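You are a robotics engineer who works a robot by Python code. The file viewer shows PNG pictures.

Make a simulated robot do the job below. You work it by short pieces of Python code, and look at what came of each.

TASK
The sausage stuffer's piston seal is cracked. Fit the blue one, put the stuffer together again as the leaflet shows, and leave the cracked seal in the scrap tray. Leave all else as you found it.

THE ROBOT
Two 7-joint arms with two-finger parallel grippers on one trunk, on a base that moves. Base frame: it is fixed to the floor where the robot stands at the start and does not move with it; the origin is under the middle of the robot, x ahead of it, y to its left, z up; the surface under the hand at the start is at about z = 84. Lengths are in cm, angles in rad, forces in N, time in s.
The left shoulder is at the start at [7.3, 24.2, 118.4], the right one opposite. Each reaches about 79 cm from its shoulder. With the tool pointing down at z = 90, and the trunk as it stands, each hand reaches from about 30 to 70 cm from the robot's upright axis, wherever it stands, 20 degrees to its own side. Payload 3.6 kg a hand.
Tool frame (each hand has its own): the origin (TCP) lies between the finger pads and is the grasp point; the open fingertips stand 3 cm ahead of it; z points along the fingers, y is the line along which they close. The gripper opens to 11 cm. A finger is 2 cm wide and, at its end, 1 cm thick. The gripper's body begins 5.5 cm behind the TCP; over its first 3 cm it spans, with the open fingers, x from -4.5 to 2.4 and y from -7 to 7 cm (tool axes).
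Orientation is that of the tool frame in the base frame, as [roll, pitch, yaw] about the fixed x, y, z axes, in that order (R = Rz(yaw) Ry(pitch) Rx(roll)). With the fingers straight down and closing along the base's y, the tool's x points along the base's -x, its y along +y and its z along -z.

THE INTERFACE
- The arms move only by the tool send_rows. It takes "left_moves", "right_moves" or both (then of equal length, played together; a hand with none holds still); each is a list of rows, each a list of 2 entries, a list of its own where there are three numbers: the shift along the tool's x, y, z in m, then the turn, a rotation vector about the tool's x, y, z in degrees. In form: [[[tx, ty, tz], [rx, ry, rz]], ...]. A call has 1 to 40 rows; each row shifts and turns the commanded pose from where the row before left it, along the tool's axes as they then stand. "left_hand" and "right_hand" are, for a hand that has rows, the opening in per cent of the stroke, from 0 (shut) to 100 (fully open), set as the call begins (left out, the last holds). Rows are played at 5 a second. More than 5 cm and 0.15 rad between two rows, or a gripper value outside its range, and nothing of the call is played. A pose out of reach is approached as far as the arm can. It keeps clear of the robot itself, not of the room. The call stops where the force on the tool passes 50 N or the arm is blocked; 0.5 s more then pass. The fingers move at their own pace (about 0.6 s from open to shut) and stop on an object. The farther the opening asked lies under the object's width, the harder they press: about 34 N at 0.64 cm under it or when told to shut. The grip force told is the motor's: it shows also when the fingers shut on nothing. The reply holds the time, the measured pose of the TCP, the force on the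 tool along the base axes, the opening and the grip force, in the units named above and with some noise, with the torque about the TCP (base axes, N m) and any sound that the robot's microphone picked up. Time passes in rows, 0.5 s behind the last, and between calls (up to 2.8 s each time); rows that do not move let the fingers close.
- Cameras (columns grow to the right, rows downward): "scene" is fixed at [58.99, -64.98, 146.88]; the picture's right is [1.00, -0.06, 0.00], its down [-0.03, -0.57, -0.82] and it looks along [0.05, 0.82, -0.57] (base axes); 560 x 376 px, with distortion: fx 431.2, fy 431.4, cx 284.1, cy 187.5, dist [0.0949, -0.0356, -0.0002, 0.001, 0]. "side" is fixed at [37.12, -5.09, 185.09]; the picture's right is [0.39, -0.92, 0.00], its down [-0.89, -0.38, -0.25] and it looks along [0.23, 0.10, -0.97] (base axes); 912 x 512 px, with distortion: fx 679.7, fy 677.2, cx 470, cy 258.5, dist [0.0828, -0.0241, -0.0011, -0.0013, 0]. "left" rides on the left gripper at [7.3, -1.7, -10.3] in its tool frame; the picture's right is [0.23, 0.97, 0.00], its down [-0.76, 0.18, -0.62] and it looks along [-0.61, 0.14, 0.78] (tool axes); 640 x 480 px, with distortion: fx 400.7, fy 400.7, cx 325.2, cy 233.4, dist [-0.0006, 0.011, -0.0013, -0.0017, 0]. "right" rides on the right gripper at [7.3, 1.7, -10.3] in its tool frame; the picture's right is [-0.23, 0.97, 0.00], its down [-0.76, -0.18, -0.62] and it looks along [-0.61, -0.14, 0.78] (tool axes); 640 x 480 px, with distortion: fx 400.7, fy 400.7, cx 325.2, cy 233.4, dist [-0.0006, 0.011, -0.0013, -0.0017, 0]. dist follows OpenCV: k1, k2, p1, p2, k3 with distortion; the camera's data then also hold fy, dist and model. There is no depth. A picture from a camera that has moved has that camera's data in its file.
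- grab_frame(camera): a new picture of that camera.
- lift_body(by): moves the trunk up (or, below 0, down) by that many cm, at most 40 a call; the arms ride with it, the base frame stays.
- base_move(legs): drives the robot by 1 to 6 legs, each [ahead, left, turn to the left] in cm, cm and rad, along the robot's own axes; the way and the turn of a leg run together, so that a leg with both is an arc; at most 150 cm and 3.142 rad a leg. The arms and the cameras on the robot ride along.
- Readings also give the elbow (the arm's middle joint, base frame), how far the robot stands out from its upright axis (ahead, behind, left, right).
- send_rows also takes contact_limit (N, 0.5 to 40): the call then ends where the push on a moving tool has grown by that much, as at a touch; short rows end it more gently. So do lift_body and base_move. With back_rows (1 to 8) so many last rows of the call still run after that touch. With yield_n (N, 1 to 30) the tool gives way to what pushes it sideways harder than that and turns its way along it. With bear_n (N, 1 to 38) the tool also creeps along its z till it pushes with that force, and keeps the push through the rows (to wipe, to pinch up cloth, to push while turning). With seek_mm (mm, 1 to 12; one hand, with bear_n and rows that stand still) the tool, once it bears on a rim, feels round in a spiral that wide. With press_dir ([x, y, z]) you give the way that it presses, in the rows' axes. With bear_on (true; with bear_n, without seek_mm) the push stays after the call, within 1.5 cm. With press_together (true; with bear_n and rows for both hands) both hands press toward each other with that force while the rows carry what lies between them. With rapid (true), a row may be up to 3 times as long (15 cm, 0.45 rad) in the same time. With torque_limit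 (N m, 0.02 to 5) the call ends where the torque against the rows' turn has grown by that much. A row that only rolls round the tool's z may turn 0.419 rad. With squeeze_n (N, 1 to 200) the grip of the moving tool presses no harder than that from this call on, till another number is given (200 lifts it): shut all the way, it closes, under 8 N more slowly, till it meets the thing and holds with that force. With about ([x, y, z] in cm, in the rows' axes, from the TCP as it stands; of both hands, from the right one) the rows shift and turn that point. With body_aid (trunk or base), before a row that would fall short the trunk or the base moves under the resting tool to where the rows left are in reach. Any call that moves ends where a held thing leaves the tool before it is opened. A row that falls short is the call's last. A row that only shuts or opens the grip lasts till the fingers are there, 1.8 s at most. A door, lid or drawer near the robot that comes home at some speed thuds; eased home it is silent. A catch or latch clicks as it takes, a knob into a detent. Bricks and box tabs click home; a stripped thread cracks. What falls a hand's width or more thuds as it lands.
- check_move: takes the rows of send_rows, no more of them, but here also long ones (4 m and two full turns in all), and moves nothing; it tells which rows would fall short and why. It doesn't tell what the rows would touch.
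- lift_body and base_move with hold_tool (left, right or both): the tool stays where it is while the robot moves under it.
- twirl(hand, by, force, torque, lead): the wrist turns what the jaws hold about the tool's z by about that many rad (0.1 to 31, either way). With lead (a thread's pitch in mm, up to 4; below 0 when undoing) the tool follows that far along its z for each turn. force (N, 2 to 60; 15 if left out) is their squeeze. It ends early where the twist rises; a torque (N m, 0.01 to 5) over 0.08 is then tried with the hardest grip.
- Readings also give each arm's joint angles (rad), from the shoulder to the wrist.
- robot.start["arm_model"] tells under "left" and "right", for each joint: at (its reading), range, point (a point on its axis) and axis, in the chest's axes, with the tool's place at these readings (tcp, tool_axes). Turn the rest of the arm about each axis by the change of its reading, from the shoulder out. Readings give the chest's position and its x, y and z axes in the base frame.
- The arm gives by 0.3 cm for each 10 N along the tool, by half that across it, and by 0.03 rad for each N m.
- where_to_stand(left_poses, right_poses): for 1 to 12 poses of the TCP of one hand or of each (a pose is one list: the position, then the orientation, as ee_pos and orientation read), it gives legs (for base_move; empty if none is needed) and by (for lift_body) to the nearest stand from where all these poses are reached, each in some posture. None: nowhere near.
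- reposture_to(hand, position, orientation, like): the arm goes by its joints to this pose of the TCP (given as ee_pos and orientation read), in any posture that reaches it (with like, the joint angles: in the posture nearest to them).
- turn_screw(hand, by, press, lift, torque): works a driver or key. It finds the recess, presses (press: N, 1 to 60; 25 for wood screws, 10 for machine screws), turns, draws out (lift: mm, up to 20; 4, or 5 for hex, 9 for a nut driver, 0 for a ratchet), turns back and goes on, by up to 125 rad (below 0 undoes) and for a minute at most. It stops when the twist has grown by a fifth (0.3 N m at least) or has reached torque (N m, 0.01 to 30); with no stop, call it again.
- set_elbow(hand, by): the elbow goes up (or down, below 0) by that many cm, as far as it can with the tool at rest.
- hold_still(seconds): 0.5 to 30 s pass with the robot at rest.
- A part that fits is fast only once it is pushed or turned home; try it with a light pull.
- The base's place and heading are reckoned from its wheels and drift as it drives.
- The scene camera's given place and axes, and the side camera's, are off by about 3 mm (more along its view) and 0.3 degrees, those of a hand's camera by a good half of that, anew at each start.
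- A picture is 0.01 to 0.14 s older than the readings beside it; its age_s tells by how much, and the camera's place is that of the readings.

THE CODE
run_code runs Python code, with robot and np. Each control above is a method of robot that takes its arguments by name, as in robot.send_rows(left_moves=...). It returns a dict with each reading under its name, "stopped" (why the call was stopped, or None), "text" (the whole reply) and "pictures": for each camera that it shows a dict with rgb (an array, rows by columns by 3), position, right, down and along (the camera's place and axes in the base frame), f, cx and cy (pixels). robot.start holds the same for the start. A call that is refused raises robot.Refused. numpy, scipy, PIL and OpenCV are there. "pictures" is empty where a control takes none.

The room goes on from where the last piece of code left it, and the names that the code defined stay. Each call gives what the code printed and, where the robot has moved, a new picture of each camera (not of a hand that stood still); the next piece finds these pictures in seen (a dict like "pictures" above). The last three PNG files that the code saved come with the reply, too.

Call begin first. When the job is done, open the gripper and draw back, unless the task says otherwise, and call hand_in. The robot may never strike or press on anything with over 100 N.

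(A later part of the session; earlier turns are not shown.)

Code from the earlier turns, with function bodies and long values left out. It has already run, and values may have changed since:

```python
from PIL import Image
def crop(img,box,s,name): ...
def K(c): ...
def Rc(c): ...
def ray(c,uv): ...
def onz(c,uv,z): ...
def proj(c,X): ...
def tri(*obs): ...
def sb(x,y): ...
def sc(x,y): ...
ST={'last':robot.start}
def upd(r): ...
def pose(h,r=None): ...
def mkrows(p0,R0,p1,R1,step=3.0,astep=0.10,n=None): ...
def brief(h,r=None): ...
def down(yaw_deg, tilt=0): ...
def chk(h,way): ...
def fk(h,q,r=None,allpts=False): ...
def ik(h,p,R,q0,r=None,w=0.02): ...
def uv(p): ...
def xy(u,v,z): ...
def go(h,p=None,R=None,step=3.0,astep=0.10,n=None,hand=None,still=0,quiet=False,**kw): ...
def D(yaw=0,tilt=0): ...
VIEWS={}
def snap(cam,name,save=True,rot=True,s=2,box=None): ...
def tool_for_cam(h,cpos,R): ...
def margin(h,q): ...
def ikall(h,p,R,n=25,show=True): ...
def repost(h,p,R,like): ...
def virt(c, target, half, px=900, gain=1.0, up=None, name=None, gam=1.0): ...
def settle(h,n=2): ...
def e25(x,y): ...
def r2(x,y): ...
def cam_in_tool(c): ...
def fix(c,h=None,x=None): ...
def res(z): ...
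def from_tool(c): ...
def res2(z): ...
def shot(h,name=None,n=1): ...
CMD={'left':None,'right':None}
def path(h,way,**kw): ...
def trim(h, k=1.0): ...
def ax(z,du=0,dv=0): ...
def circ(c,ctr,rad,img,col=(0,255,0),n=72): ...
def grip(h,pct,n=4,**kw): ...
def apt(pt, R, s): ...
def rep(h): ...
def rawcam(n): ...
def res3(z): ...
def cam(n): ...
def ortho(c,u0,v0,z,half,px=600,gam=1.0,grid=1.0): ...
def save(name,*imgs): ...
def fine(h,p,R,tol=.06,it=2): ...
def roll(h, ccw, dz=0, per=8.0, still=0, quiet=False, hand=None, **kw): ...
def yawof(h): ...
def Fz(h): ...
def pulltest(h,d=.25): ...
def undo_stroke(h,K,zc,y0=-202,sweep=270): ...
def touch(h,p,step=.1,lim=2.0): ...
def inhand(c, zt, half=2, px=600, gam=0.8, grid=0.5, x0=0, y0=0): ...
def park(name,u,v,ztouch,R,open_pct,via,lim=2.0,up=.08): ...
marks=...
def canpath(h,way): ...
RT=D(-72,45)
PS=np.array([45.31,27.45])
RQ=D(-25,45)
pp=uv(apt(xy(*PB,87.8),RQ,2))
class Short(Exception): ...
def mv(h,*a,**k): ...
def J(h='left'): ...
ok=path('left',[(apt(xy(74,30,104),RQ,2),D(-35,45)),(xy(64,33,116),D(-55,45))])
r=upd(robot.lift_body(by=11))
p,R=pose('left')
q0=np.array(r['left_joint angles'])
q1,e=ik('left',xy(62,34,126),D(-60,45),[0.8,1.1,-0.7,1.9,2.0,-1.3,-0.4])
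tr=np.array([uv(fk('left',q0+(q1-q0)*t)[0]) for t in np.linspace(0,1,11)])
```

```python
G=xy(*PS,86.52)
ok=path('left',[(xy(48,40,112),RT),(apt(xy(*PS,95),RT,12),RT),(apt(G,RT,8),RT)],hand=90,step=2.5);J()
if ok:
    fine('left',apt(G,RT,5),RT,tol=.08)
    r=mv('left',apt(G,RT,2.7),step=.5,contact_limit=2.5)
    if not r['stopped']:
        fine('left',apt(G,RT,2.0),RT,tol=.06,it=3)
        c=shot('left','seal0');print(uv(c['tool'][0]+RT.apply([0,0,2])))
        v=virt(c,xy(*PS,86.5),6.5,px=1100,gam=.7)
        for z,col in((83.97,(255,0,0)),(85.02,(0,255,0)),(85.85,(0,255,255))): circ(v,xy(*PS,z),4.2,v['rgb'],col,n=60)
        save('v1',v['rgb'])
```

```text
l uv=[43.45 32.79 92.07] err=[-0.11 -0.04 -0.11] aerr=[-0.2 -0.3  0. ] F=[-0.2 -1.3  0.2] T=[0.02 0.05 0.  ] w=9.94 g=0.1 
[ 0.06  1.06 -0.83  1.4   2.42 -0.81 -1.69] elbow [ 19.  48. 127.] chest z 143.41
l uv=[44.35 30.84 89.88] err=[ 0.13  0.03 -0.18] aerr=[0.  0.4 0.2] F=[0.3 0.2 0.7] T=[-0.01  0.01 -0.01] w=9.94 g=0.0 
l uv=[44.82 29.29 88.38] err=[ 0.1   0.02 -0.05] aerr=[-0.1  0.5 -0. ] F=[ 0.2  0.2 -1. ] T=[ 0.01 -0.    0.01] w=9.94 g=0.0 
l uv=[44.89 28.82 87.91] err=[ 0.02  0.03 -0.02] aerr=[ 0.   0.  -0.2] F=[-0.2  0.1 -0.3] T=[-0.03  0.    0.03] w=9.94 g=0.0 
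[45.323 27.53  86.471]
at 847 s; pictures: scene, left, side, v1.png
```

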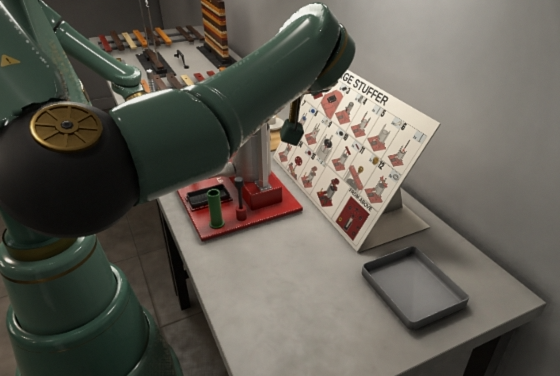

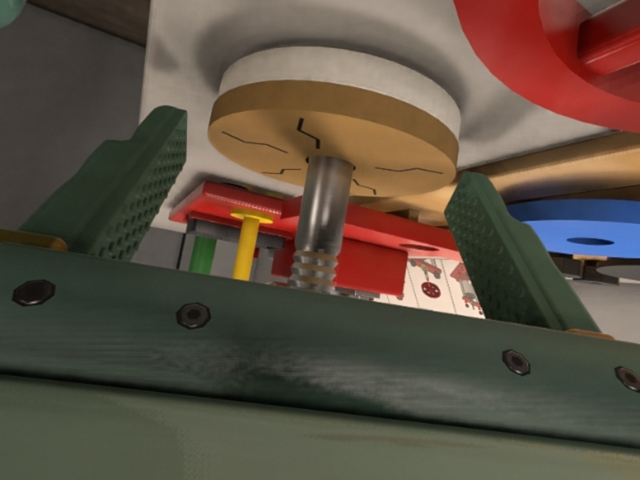

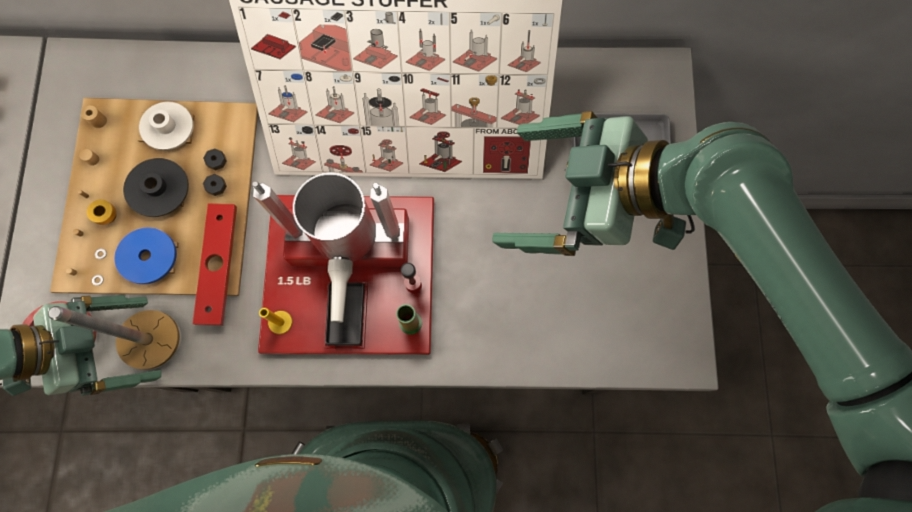

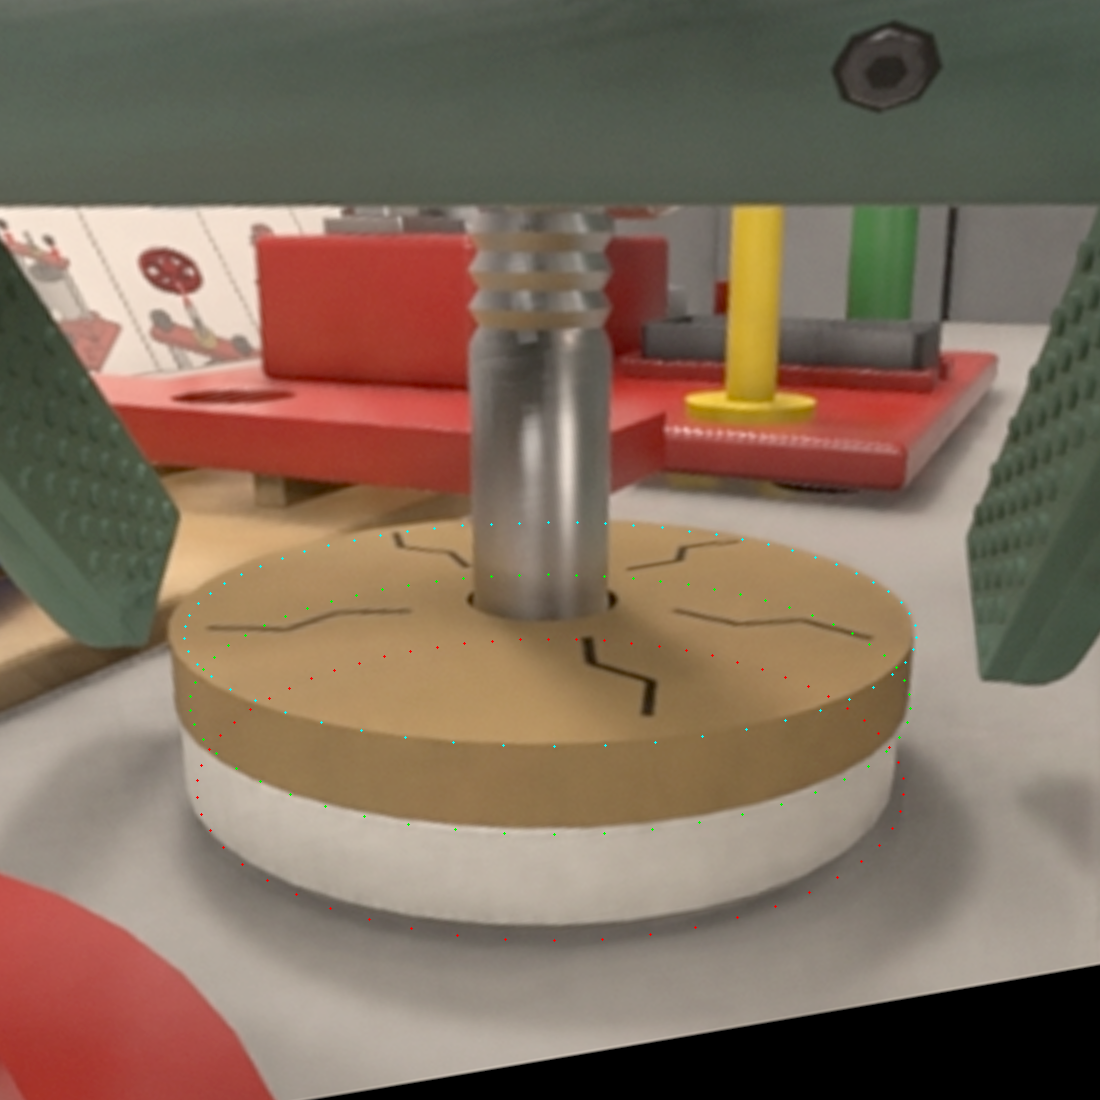

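```python
p,R=c['tool']
for sy in(1,-1):
    corner=p+R.apply([1,sy*4.97,3]);print(uv(corner),proj(v,corner)[0],[proj(v,np.r_[corner[:2],z])[0][1].round(0) for z in(85.85,85.02)])
mv('left',CMD['left'][0]+RT.apply([0,.1,0]),n=1,still=2)
grip('left',0,n=7,squeeze_n=12);c=shot('left','sealg');print(uv(c['tool'][0]+RT.apply([0,0,2])))
r=mv('left',CMD['left'][0]+[0,0,.8],step=.1,contact_limit=3,still=2)
c2=shot('left');save('v1',virt(c,xy(*PS,86.5),6.5,px=750,gam=.7)['rgb'],virt(c2,xy(*PS,86.5),6.5,px=750,gam=.7)['rgb'])
```

```text
[50.049 29.048 85.054] [153.301 651.112] [np.float64(590.0), np.float64(654.0)]
[40.586 26.007 85.06 ] [972.373 684.477] [np.float64(620.0), np.float64(688.0)]
l uv=[45.08 28.72 87.95] err=[ 0.11 -0.1   0.02] aerr=[ 0.   0.  -0.2] F=[-0.  -0.9 -0.5] T=[0.   0.01 0.  ] w=9.94 g=0.0 
l uv=[44.97 28.75 87.85] err=[ 0.   -0.08 -0.08] aerr=[-0.2 -0.   0.2] F=[-0.4  0.6  1.4] T=[-0.01  0.01 -0.07] w=8.15 g=9.5 
[45.342 27.468 86.421]
l uv=[44.96 28.8  88.73] err=[-0.01 -0.03 -0.  ] aerr=[-0.   0.   0.2] F=[ 0.5 -0.9  0. ] T=[-0.   -0.01  0.03] w=8.15 g=9.6
at 854 s; pictures: scene, left, side, v1.png
```

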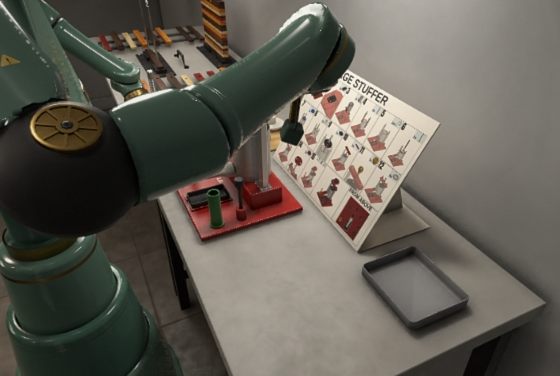

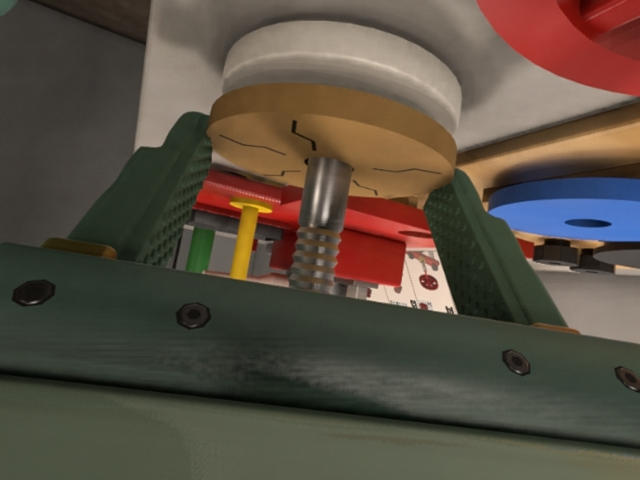

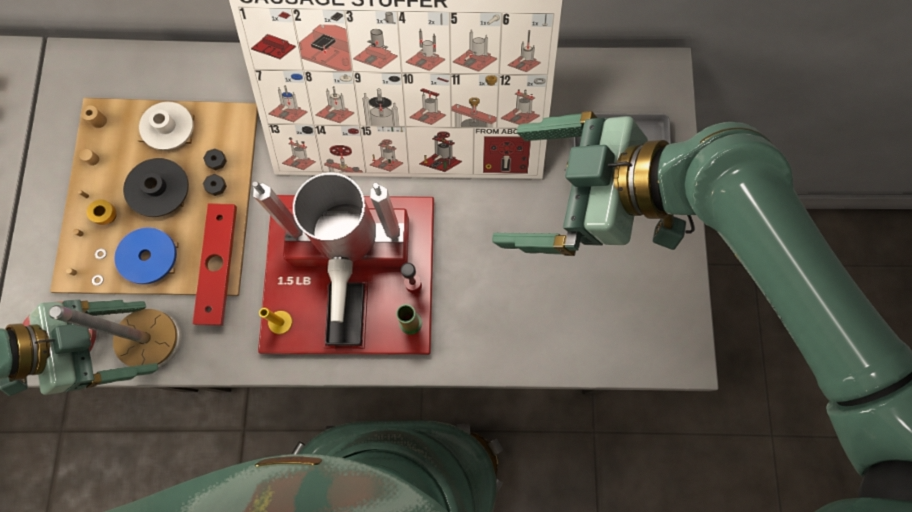

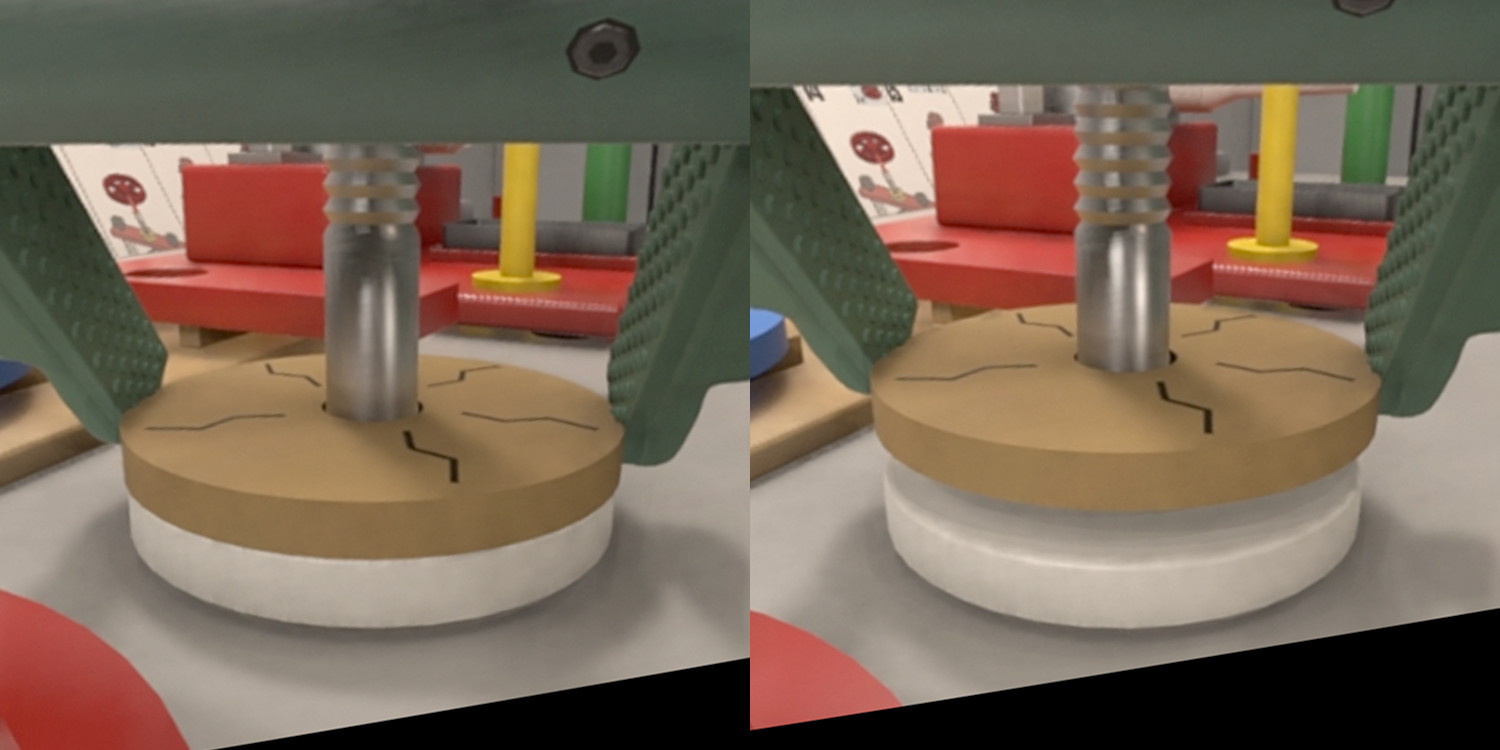

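```python
for z in(92,98,104,108,112.5):
    r=mv('left',apt(xy(*PS,z),RT,2)+RT.apply([0,.07,0]),step=.35,contact_limit=3,still=1)
    if r['stopped'] or Fz('left')<-3: break
J();c=shot('left','sealh');save('v1',marks(c,range(105,114),xy(*PS,110),6,px=600,at=PS))
def segdist(a,b,c,d,n=12):
    A=a+np.linspace(0,1,n)[:,None]*(b-a);B=c+np.linspace(0,1,25)[:,None]*(d-c);return np.linalg.norm(A[:,None]-B[None],axis=2).min()
def rodclear(p,R,q0):
    q,e=ik('left',p,R,q0);pts=fk('left',q,allpts=True)
    return q.round(2),round(e,2),[round(segdist(pts[i],pts[i+1],xy(*PS,84),xy(*PS,108)),1) for i in range(3,7)],[uv(x).round(0) for x in pts[3:7]]
q0=ST['last']['left_joint angles']
for yw in(-75,-90,-100):
    Rr=D(yw,45);print(yw,rodclear(apt(xy(56.6,18.9,88.2),Rr,2),Rr,q0));print(yw,'blue',rodclear(apt(xy(57.7,29,87.4),Rr,2),Rr,q0))
```

```text
l uv=[44.99 28.82 93.44] err=[ 0.05 -0.    0.03] aerr=[-0.  -0.   0.2] F=[-0.2 -0.2 -0.5] T=[0.03 0.01 0.02] w=8.15 g=10.4 
l uv=[44.95 28.68 99.54] err=[ 0.01 -0.14  0.13] aerr=[-0.  -0.   0.3] F=[ 0.7  0.1 -0.5] T=[-0.01  0.01 -0.03] w=8.15 g=10.2 
l uv=[ 44.97  28.8  105.66] err=[ 0.03 -0.02  0.25] aerr=[-0.  -0.   0.3] F=[0.6 0.6 0. ] T=[ 0.03 -0.03  0.01] w=8.15 g=10.1 
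l uv=[ 44.89  28.75 109.82] err=[-0.05 -0.07  0.41] aerr=[-0.  -0.   0.3] F=[ 0.3 -0.8 -0.4] T=[ 0.01  0.01 -0.01] w=8.15 g=10.0 
l uv=[ 44.92  28.73 114.22] err=[-0.02 -0.09  0.31] aerr=[-0.  -0.1  0.3] F=[-0.3 -0.3 -0.2] T=[ 0.06  0.01 -0.01] w=8.15 g=9.7 
[ 0.22  1.6  -0.8   2.13  2.32 -0.67 -1.13] elbow [ 19.  53. 143.] chest z 143.39
-75 (array([ 0.48,  0.64, -1.03,  1.05,  2.15, -0.89, -1.41]), np.float64(0.0), [np.float64(15.0), np.float64(8.0), np.float64(8.7), np.float64(8.7)], [array([ 30.,  39., 120.]), array([ 37.,  39., 114.]), array([ 53.,  33., 103.]), array([54., 29., 99.])])
-75 blue (array([ 0.55,  0.59, -0.89,  0.61,  2.37, -1.23, -1.67]), np.float64(0.0), [np.float64(16.6), np.float64(14.7), np.float64(15.4), np.float64(12.4)], [array([ 32.,  38., 121.]), array([ 39.,  41., 114.]), array([ 54.,  43., 102.]), array([55., 40., 98.])])
-90 (array([ 0.59,  0.53, -1.03,  0.81,  2.25, -1.21, -1.57]), np.float64(0.0), [np.float64(12.2), np.float64(8.5), np.float64(11.5), np.float64(11.3)], [array([ 34.,  36., 121.]), array([ 41.,  37., 114.]), array([ 57.,  34., 103.]), array([57., 30., 99.])])
-90 blue (array([ 0.74,  0.42, -0.96,  0.19,  2.42, -1.51, -1.87]), np.float64(0.99), [np.float64(13.2), np.float64(12.6), np.float64(16.7), np.float64(12.2)], [array([ 38.,  33., 122.]), array([ 43.,  38., 116.]), array([ 57.,  43., 103.]), array([57., 39., 99.])])
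-100 (array([ 0.68,  0.42, -1.02,  0.57,  2.28, -1.43, -1.68]), np.float64(0.0), [np.float64(9.9), np.float64(8.0), np.float64(13.4), np.float64(12.6)], [array([ 36.,  33., 121.]), array([ 43.,  35., 114.]), array([ 59.,  34., 103.]), array([59., 30., 99.])])
-100 blue (array([ 0.77,  0.41, -0.96,  0.19,  2.34, -1.58, -1.91]), np.float64(2.18), [np.float64(13.0), np.float64(12.4), np.float64(16.9), np.float64(11.8)], [array([ 39.,  33., 123.]), array([ 44.,  37., 116.]), array([ 58.,  42., 104.]), array([ 58.,  39., 100.])])
at 872 s; pictures: scene, left, side, v1.png
```

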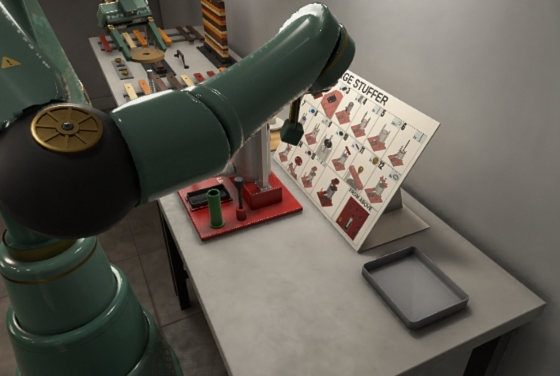

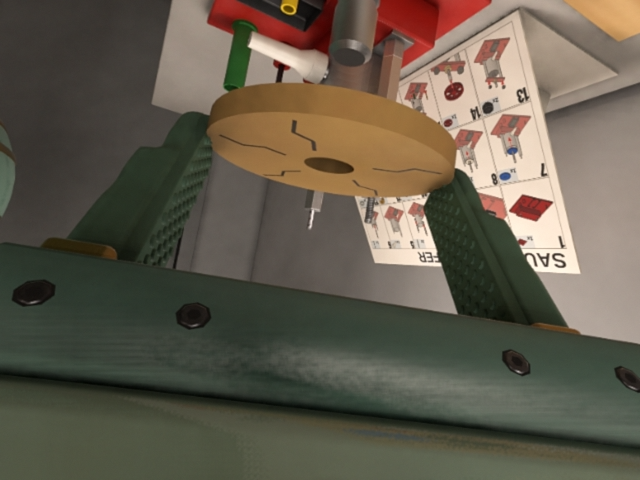

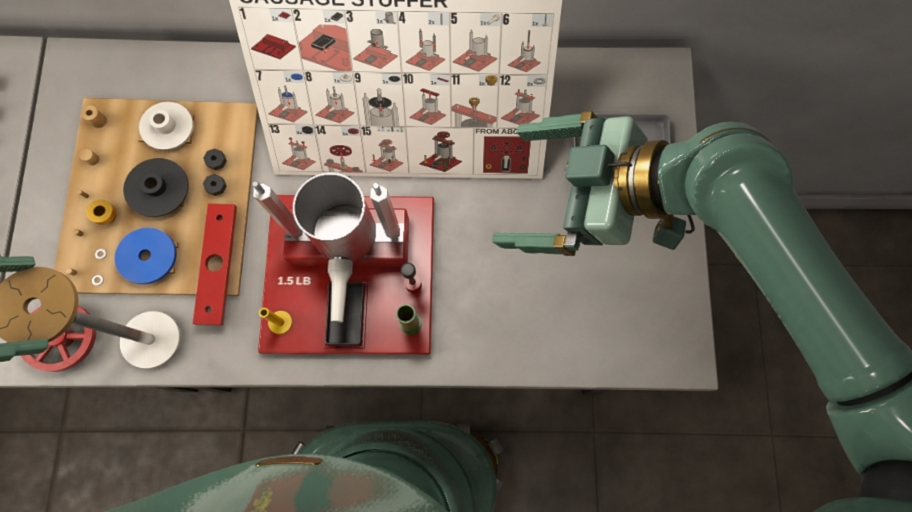

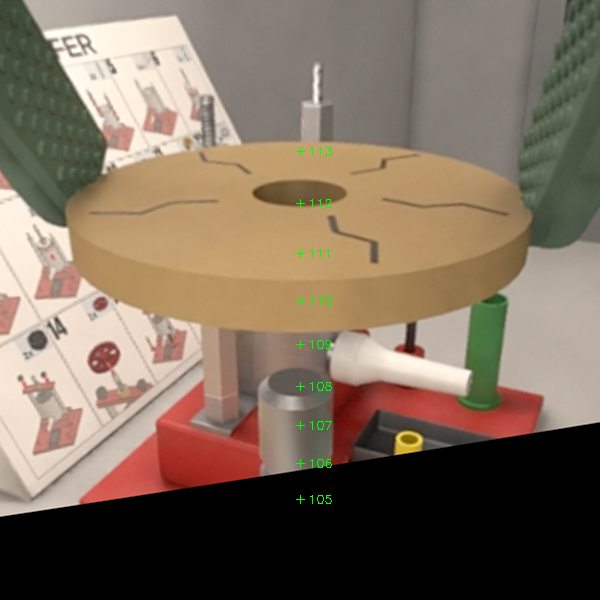

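```python
mv('left',apt(xy(*PS,115),RT,2),quiet=True)
r=upd(robot.set_elbow(hand='left',by=-9));J();CMD['left']=None
RS=D(-85,45)
ok=path('left',[(apt(xy(61,24,116),RS,2),RS)],step=2.5);J()
r=upd(robot.lift_body(by=-7,hold_tool='left'));J();rep('right');CMD['left']=None;CMD['right']=None
print(rodclear(apt(xy(61,18.9,88.2),RS,2),RS,ST['last']['left_joint angles']))
ok=ok and path('left',[(apt(xy(61,18.9,104),RS,2),RS)],step=2);J()
pts=fk('left',ST['last']['left_joint angles'],allpts=True);print([round(segdist(pts[i],pts[i+1],xy(*PS,84),xy(*PS,108)),1) for i in range(3,7)])
```

```text
[ 1.73  1.66 -2.17  2.18  2.27 -0.82 -0.95] elbow [ 17.  53. 141.] chest z 142.83
l uv=[ 60.97  25.54 117.37] err=[ 0.1   0.13 -0.04] aerr=[-0.1  0.  -0.5] F=[-0.  -0.3  0.6] T=[0.02 0.01 0.01] w=8.15 g=9.7 
[ 1.5   1.05 -1.87  1.52  2.7  -1.1  -1.17] elbow [ 34.  48. 141.] chest z 143.26
[ 1.69  1.12 -1.85  1.63  2.7  -1.21 -0.98] elbow [ 34.  49. 137.] chest z 136.38
r uv=[ 56.89 -25.05 113.98] F=[-1.2 -0.8  1.3] T=[ 0.01 -0.    0.01] w=11.0 g=0.1 
(array([ 1.01,  0.71, -1.73,  1.08,  2.7 , -0.88, -1.58]), np.float64(0.0), [np.float64(14.8), np.float64(12.1), np.float64(14.9), np.float64(14.9)], [array([ 39.,  41., 122.]), array([ 46.,  40., 115.]), array([ 60.,  34., 103.]), array([60., 30., 99.])])
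l uv=[ 60.79  20.19 105.31] err=[-0.09 -0.12 -0.1 ] aerr=[-0.   0.1  0. ] F=[0.2 1.3 0.4] T=[-0.01 -0.02 -0.04] w=8.15 g=9.9 
[ 1.43  0.96 -1.87  1.58  2.57 -0.88 -1.17] elbow [ 37.  47. 132.] chest z 135.97
[np.float64(25.3), np.float64(18.7), np.float64(16.3), np.float64(15.3)]
at 881 s; pictures: scene, right, left, side
```

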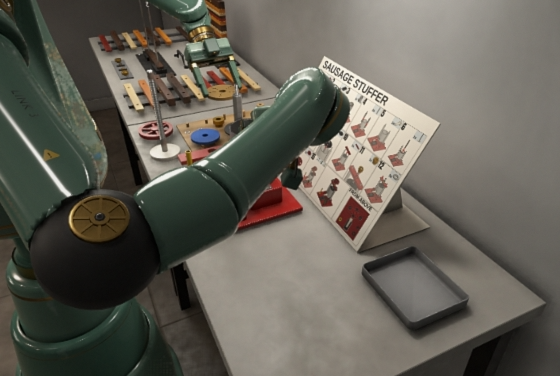

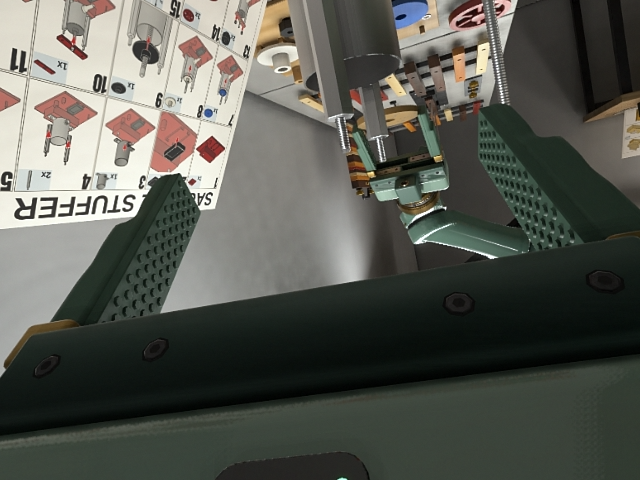

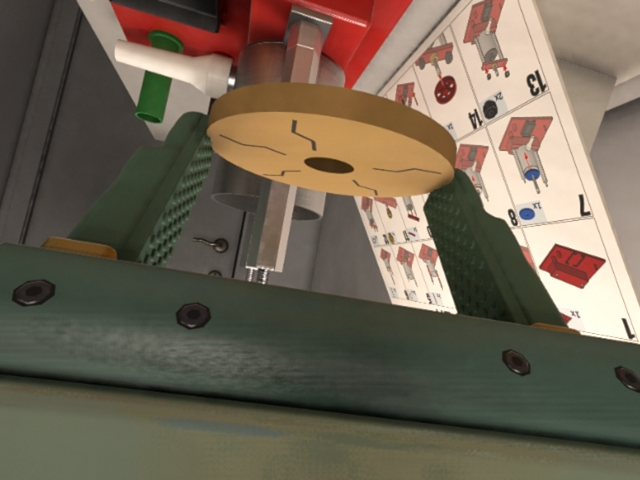

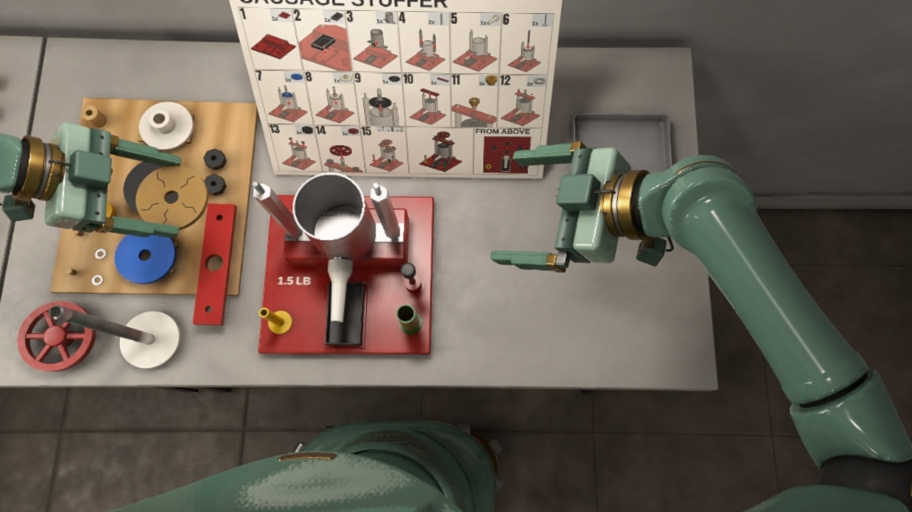

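```python
pp=uv(apt(xy(60.3,18.9,88.2),RS,2))
ok=park('old',pp[0],pp[1],pp[2],RS,86,[],lim=1.5,up=.08);J()
ok=path('left',[(apt(xy(60,22,98),RS,2),RS),(xy(58.5,30,99),D(-80,10))],step=2);J()
c=shot('left','blue0');save('v1',ortho(c,57.7,29,86.75,6,800))
```

```text
l uv=[60.17 20.15 91.97] err=[-0.   -0.16 -0.14] aerr=[-0.1  0.1  0.1] F=[ 0.   0.3 -0.8] T=[0.   0.   0.05] w=8.15 g=10.0 
l uv=[60.23 20.27 90.49] err=[ 0.05 -0.04 -0.12] aerr=[0.  0.  0.1] F=[-0.3  0.4 -0.4] T=[ 0.    0.   -0.02] w=8.15 g=9.4 
l uv=[60.25 20.43 89.7 ] err=[0.07 0.12 0.  ] aerr=[0.  0.  0.1] F=[-1.  -0.8 -1.3] T=[-0.01 -0.02  0.  ] w=8.15 g=10.0 TOUCH 
old [60.191 20.439 89.699]
l uv=[60.26 20.42 89.7 ] err=[ 0.08  0.11 -0.08] aerr=[0.  0.  0.1] F=[-0.3 -0.3 -1.6] T=[-0.    0.02  0.01] w=8.15 g=9.3 
l uv=[60.23 20.4  93.31] err=[0.05 0.09 0.03] aerr=[0.1 0.1 0.1] F=[ 0.3 -1.2  0.3] T=[-0.03  0.02  0.01] w=9.49 g=0.0 
[ 0.94  0.82 -1.49  1.27  2.42 -0.94 -1.33] elbow [ 36.  43. 122.] chest z 136.3
l uv=[58.49 30.04 98.9 ] err=[-0.01  0.04 -0.1 ] aerr=[-0.1 -0.2  0. ] F=[-0.7 -0.3 -0.1] T=[ 0.02 -0.04 -0.01] w=9.49 g=0.1 
[ 1.32  1.   -1.78  1.63  1.83 -1.18 -0.47] elbow [ 36.  47. 131.] chest z 136.45
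at 898 s; pictures: scene, left, side, v1.png
```

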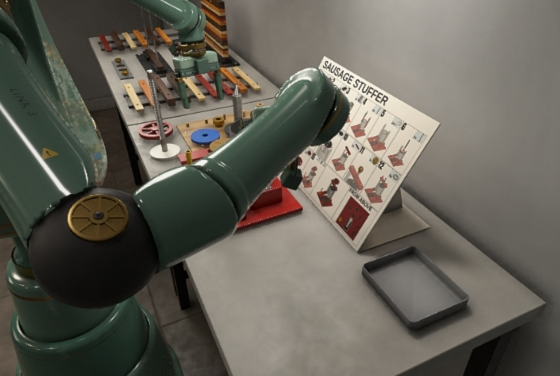

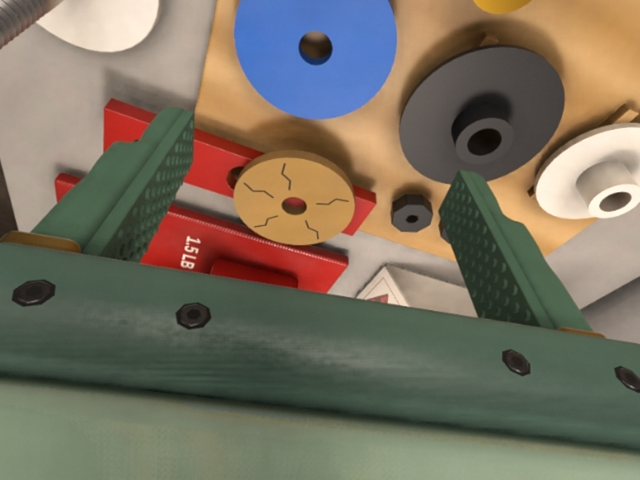

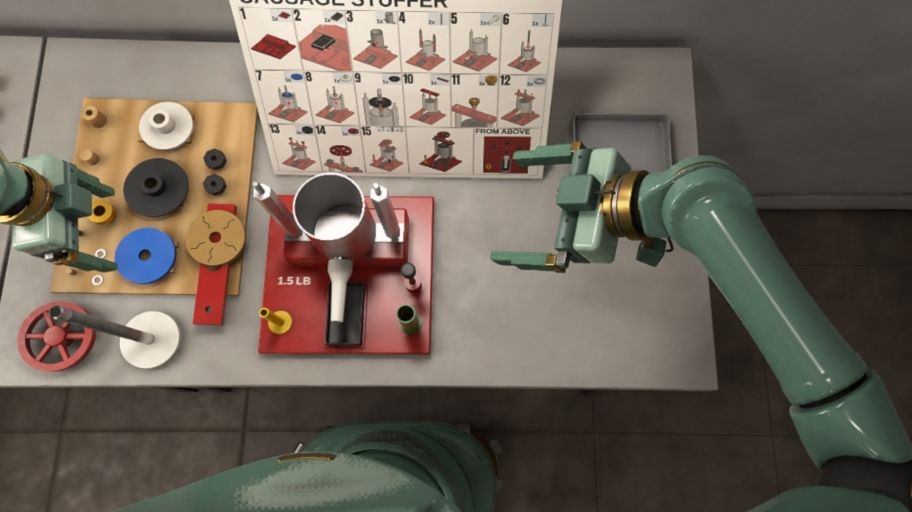

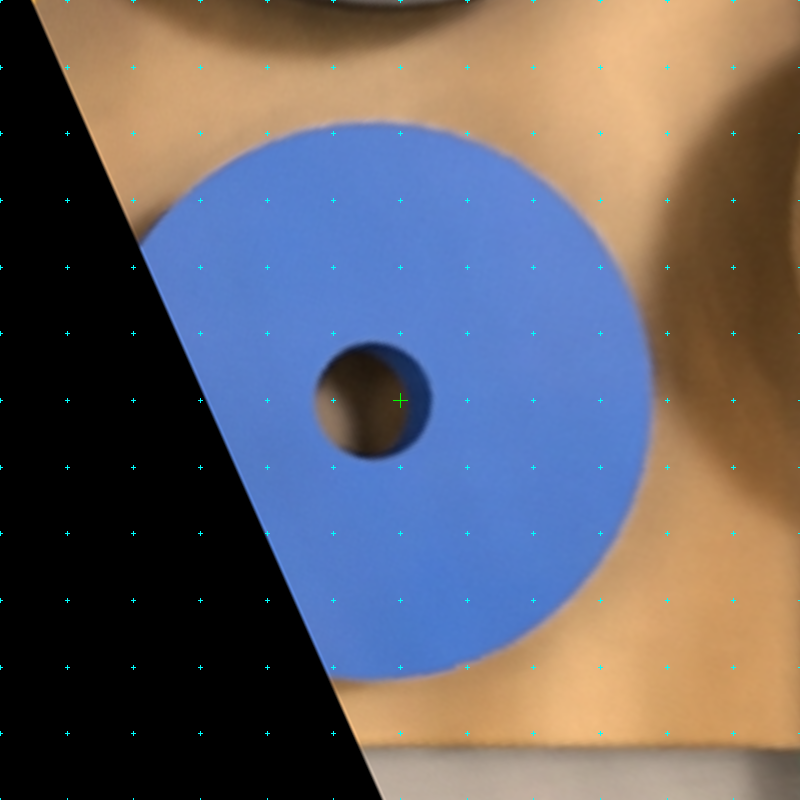

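```python
X,e=tri((cam('blue0'),proj(cam('blue0'),xy(57.69,29.39,86.75))[0]),(cam('pk_wR'),(147,90)),(cam('pk_bar'),(528,199)),(cam('bar_over'),(508,165)));print(uv(X),e)
BL=uv(X)
RU=D(-72,45);G=xy(BL[0],BL[1],BL[2]-.83+1.41)
print(rodclear(apt(G,RU,2),RU,ST['last']['left_joint angles']))
ok=path('left',[(apt(G+[0,0,4],RU,9),RU),(apt(G,RU,6),RU)],hand=88,step=2);J()
if ok:
    fine('left',apt(G,RU,5),RU,tol=.08)
    c=shot('left','blue1');v=virt(c,G,6.5,px=1000,gam=.7)
    for z,col in((BL[2]-.83,(0,255,0)),(BL[2],(255,255,0))): circ(v,xy(BL[0],BL[1],z),4.22,v['rgb'],col,n=60)
    save('v1',v['rgb'])
```

```text
[57.718 29.224 86.406] [0.02, 0.04, 0.07, 0.04]
(array([ 0.63,  0.91, -1.19,  1.14,  2.48, -0.93, -1.5 ]), np.float64(0.0), [np.float64(21.3), np.float64(17.1), np.float64(15.2), np.float64(12.4)], [array([ 30.,  45., 119.]), array([ 38.,  47., 113.]), array([ 53.,  43., 102.]), array([54., 40., 98.])])
l uv=[56.54 33.24 90.98] err=[ 0.13 -0.02 -0.25] aerr=[ 0.2 -0.1 -0.1] F=[ 0.2  0.3 -0.7] T=[0.01 0.03 0.03] w=9.67 g=0.0 
[ 0.7   1.03 -1.3   1.23  2.58 -0.93 -1.52] elbow [ 29.  48. 122.] chest z 136.25
l uv=[56.63 32.55 90.69] err=[ 0.   -0.04  0.17] aerr=[-0.2 -0.   0.5] F=[-0.1  0.   0.1] T=[ 0.03 -0.01 -0.02] w=9.67 g=0.1
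at 904 s; pictures: scene, left, side, v1.png
```

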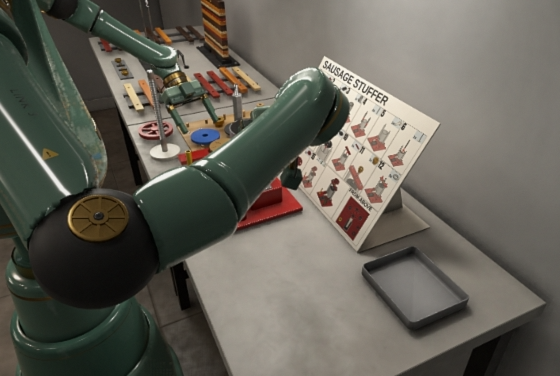

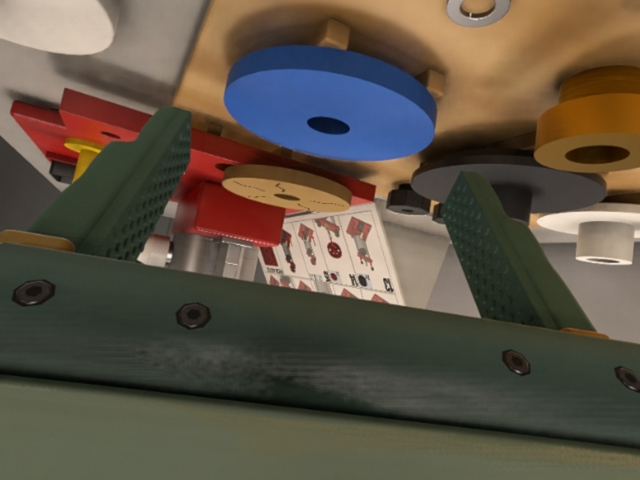

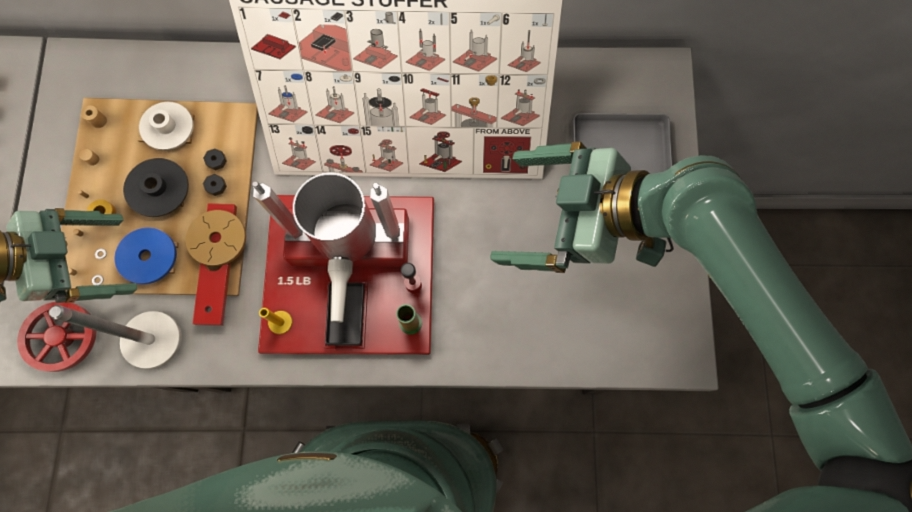

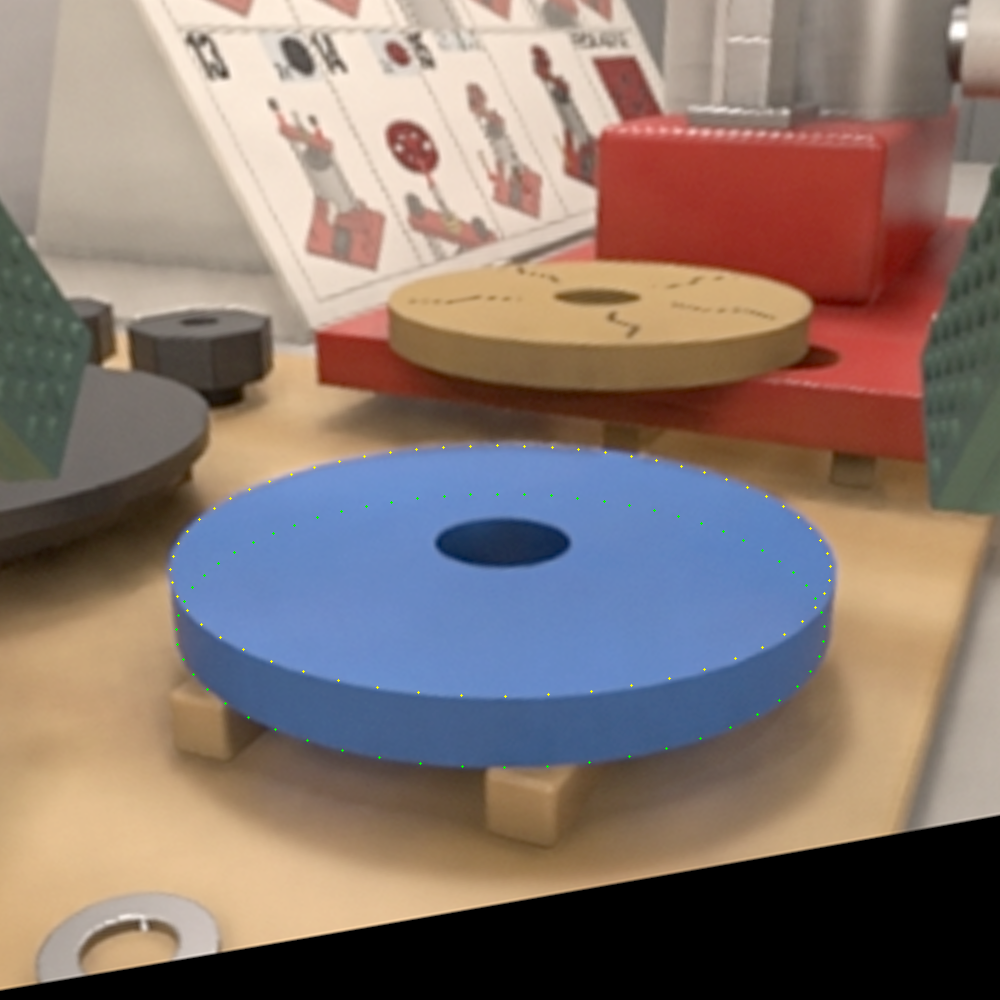

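```python
r=mv('left',apt(G,RU,2.7),step=.5,contact_limit=2.5)
if not r['stopped']:
    fine('left',apt(G,RU,2.0),RU,tol=.06,it=3)
    grip('left',0,n=7,squeeze_n=12);c=shot('left','blueg');print(uv(c['tool'][0]+RU.apply([0,0,2])))
    r=mv('left',CMD['left'][0]+[0,0,1.5],step=.2,contact_limit=3,still=2)
    c=shot('left','blueh')
    a=cam('sealg')['rgb'][40:240,170:500];b=c['rgb'][40:240,170:500]
    Image.fromarray(np.vstack([a,b])).resize((990,1200),Image.LANCZOS).save('v1.png')
```

```text
l uv=[56.96 31.1  88.83] err=[-0.17  0.06 -0.07] aerr=[-0.3  0.1  0.5] F=[-0.1 -0.5 -0.1] T=[ 0.01 -0.04  0.  ] w=9.67 g=0.0 
l uv=[57.36 30.46 88.36] err=[ 0.08 -0.11 -0.04] aerr=[ 0.   0.2 -0. ] F=[ 0.1  0.4 -0.1] T=[-0.01 -0.03  0.05] w=9.67 g=0.2 
l uv=[57.38 30.48 88.37] err=[ 0.1  -0.09 -0.03] aerr=[-0.   0.4 -0. ] F=[-1.   0.2  0.2] T=[ 0.02 -0.01  0.  ] w=8.14 g=10.4 
[57.82  29.207 86.907]
l uv=[57.31 30.57 89.84] err=[ 0.03 -0.   -0.06] aerr=[-0.   0.4 -0. ] F=[ 0.4 -0.7  0. ] T=[-0.01  0.03  0.  ] w=8.14 g=10.2
at 916 s; pictures: scene, left, side, v1.png
```

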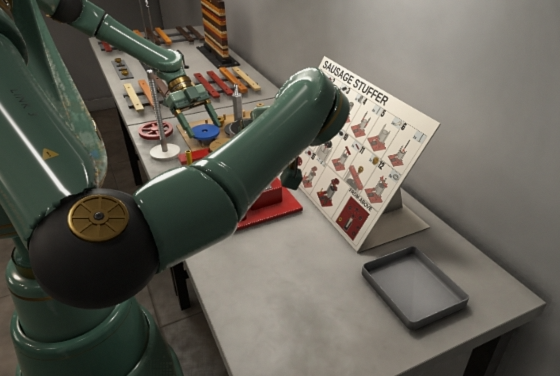

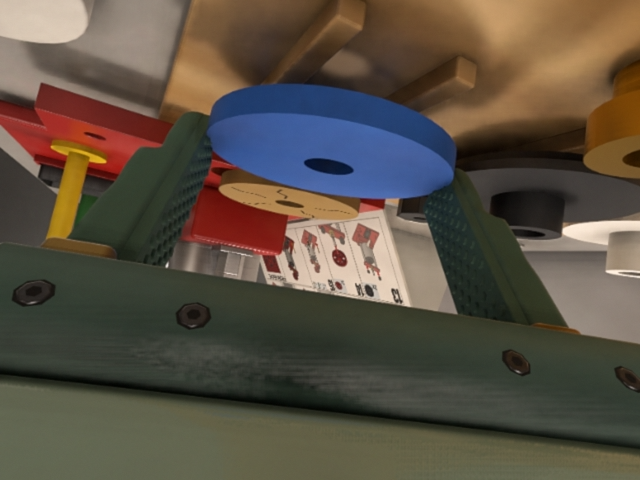

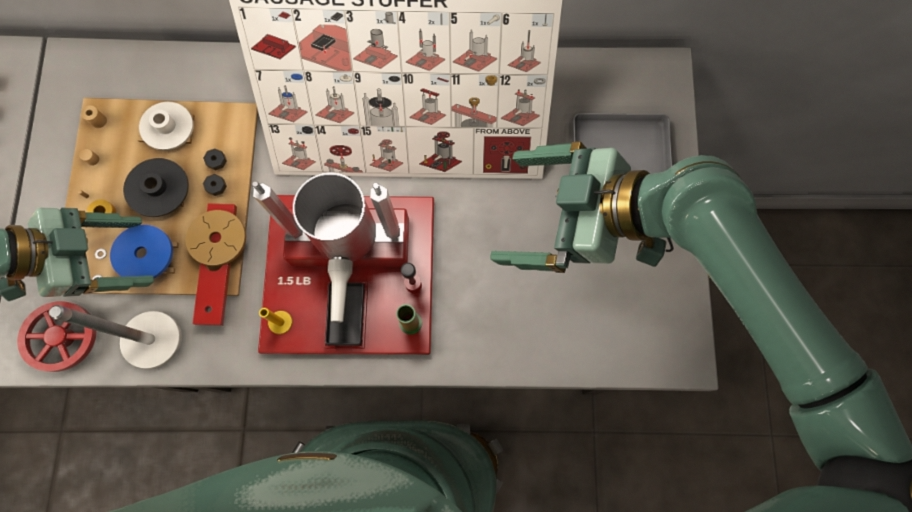

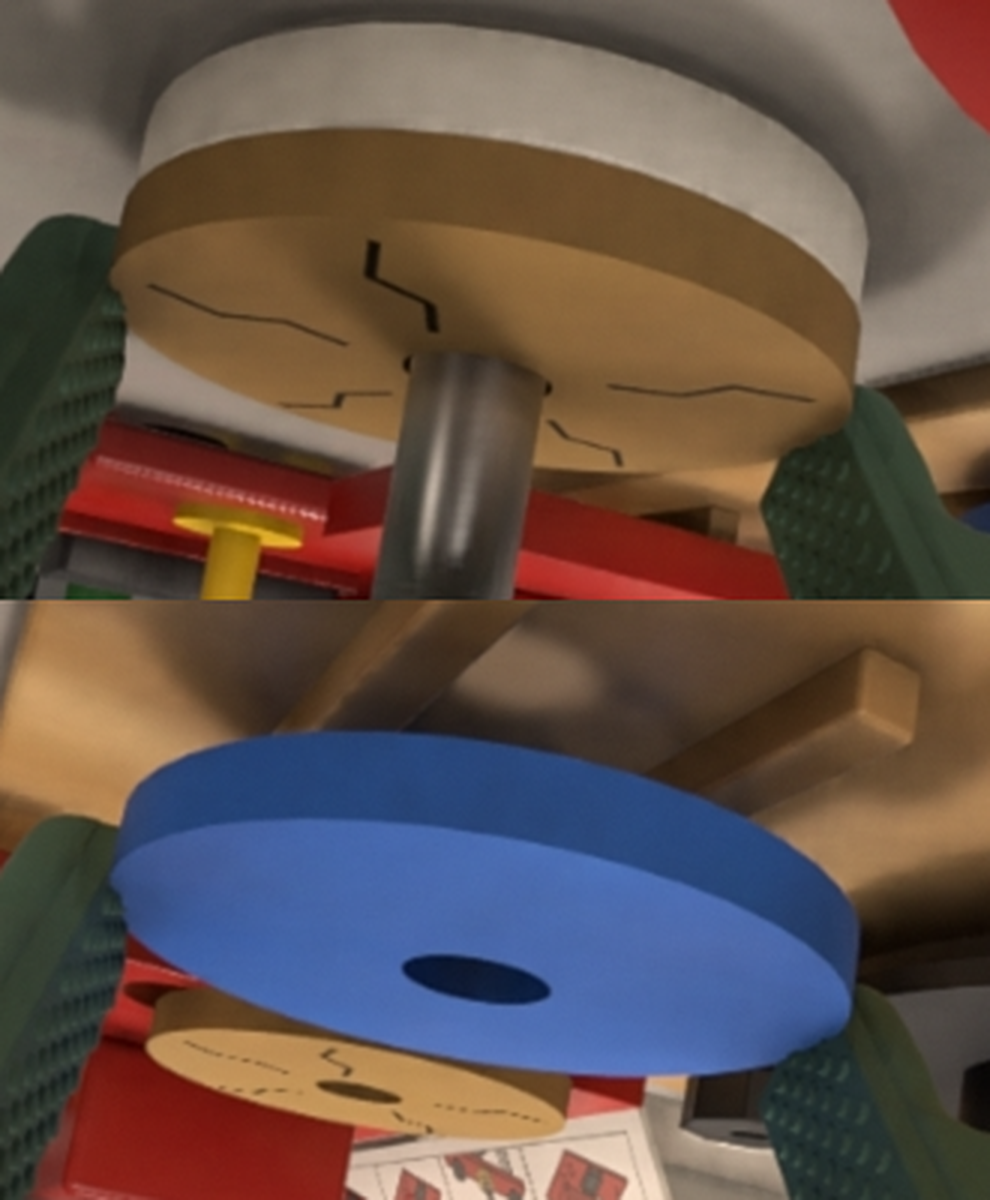

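```python
ok=path('left',[(apt(xy(58,29,100),RU,2),RU),(apt(xy(58,29,114),RU,2),RU)],step=2.5);J()
r=upd(robot.lift_body(by=7,hold_tool='left'));J();CMD['left']=None;CMD['right']=None
PS2=PS+uv(RT.apply([0,.08,0]))[:2]
ok=path('left',[(apt(xy(*PS2,114),RT,2),RT)],step=2);J()
fine('left',apt(xy(*PS2,112.5),RT,2),RT,tol=.06,it=3)
c=shot('left','blue2');print(uv(c['tool'][0]+RT.apply([0,0,2])),uv(VIEWS['sealh']['tool'][0]+RT.apply([0,0,2])))
def rodview(c,at,zt=107.95,half=2.5,px=600):
    v=virt(c,xy(*at,zt),half,px=px,gam=.8);circ(v,xy(*at,zt),.6,v['rgb'],n=24);circ(v,xy(*at,zt-.2),.8,v['rgb'],(255,0,0),n=24);return v['rgb']
save('v1',rodview(cam('sealh'),PS2),rodview(c,PS2))
```

```text
l uv=[ 57.62  30.25 115.41] err=[ 0.06 -0.09 -0.  ] aerr=[ 0.   0.3 -0.1] F=[0.9 0.3 0.4] T=[0.01 0.03 0.  ] w=8.14 g=9.9 
[ 1.14  1.35 -1.26  1.81  2.44 -1.16 -0.76] elbow [ 26.  52. 133.] chest z 136.03
[ 1.    1.27 -1.31  1.69  2.41 -1.03 -0.95] elbow [ 27.  51. 137.] chest z 143.17
l uv=[ 45.1   28.84 115.36] err=[ 0.15  0.02 -0.05] aerr=[-0.2 -0.3  0.1] F=[-0.3  0.6 -0.5] T=[0.   0.   0.01] w=8.14 g=9.9 
[ 0.83  1.61 -1.35  2.15  2.32 -0.72 -1.08] elbow [ 18.  53. 143.] chest z 143.08
l uv=[ 45.02  28.67 113.88] err=[ 0.07 -0.15 -0.03] aerr=[-0.1 -0.  -0.2] F=[ 0.2 -0.5  0.4] T=[ 0.    0.01 -0.02] w=8.14 g=10.0 
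[ 45.324  27.548 112.618] [ 45.325  27.414 112.697]
at 928 s; pictures: scene, right, left, side, v1.png
```

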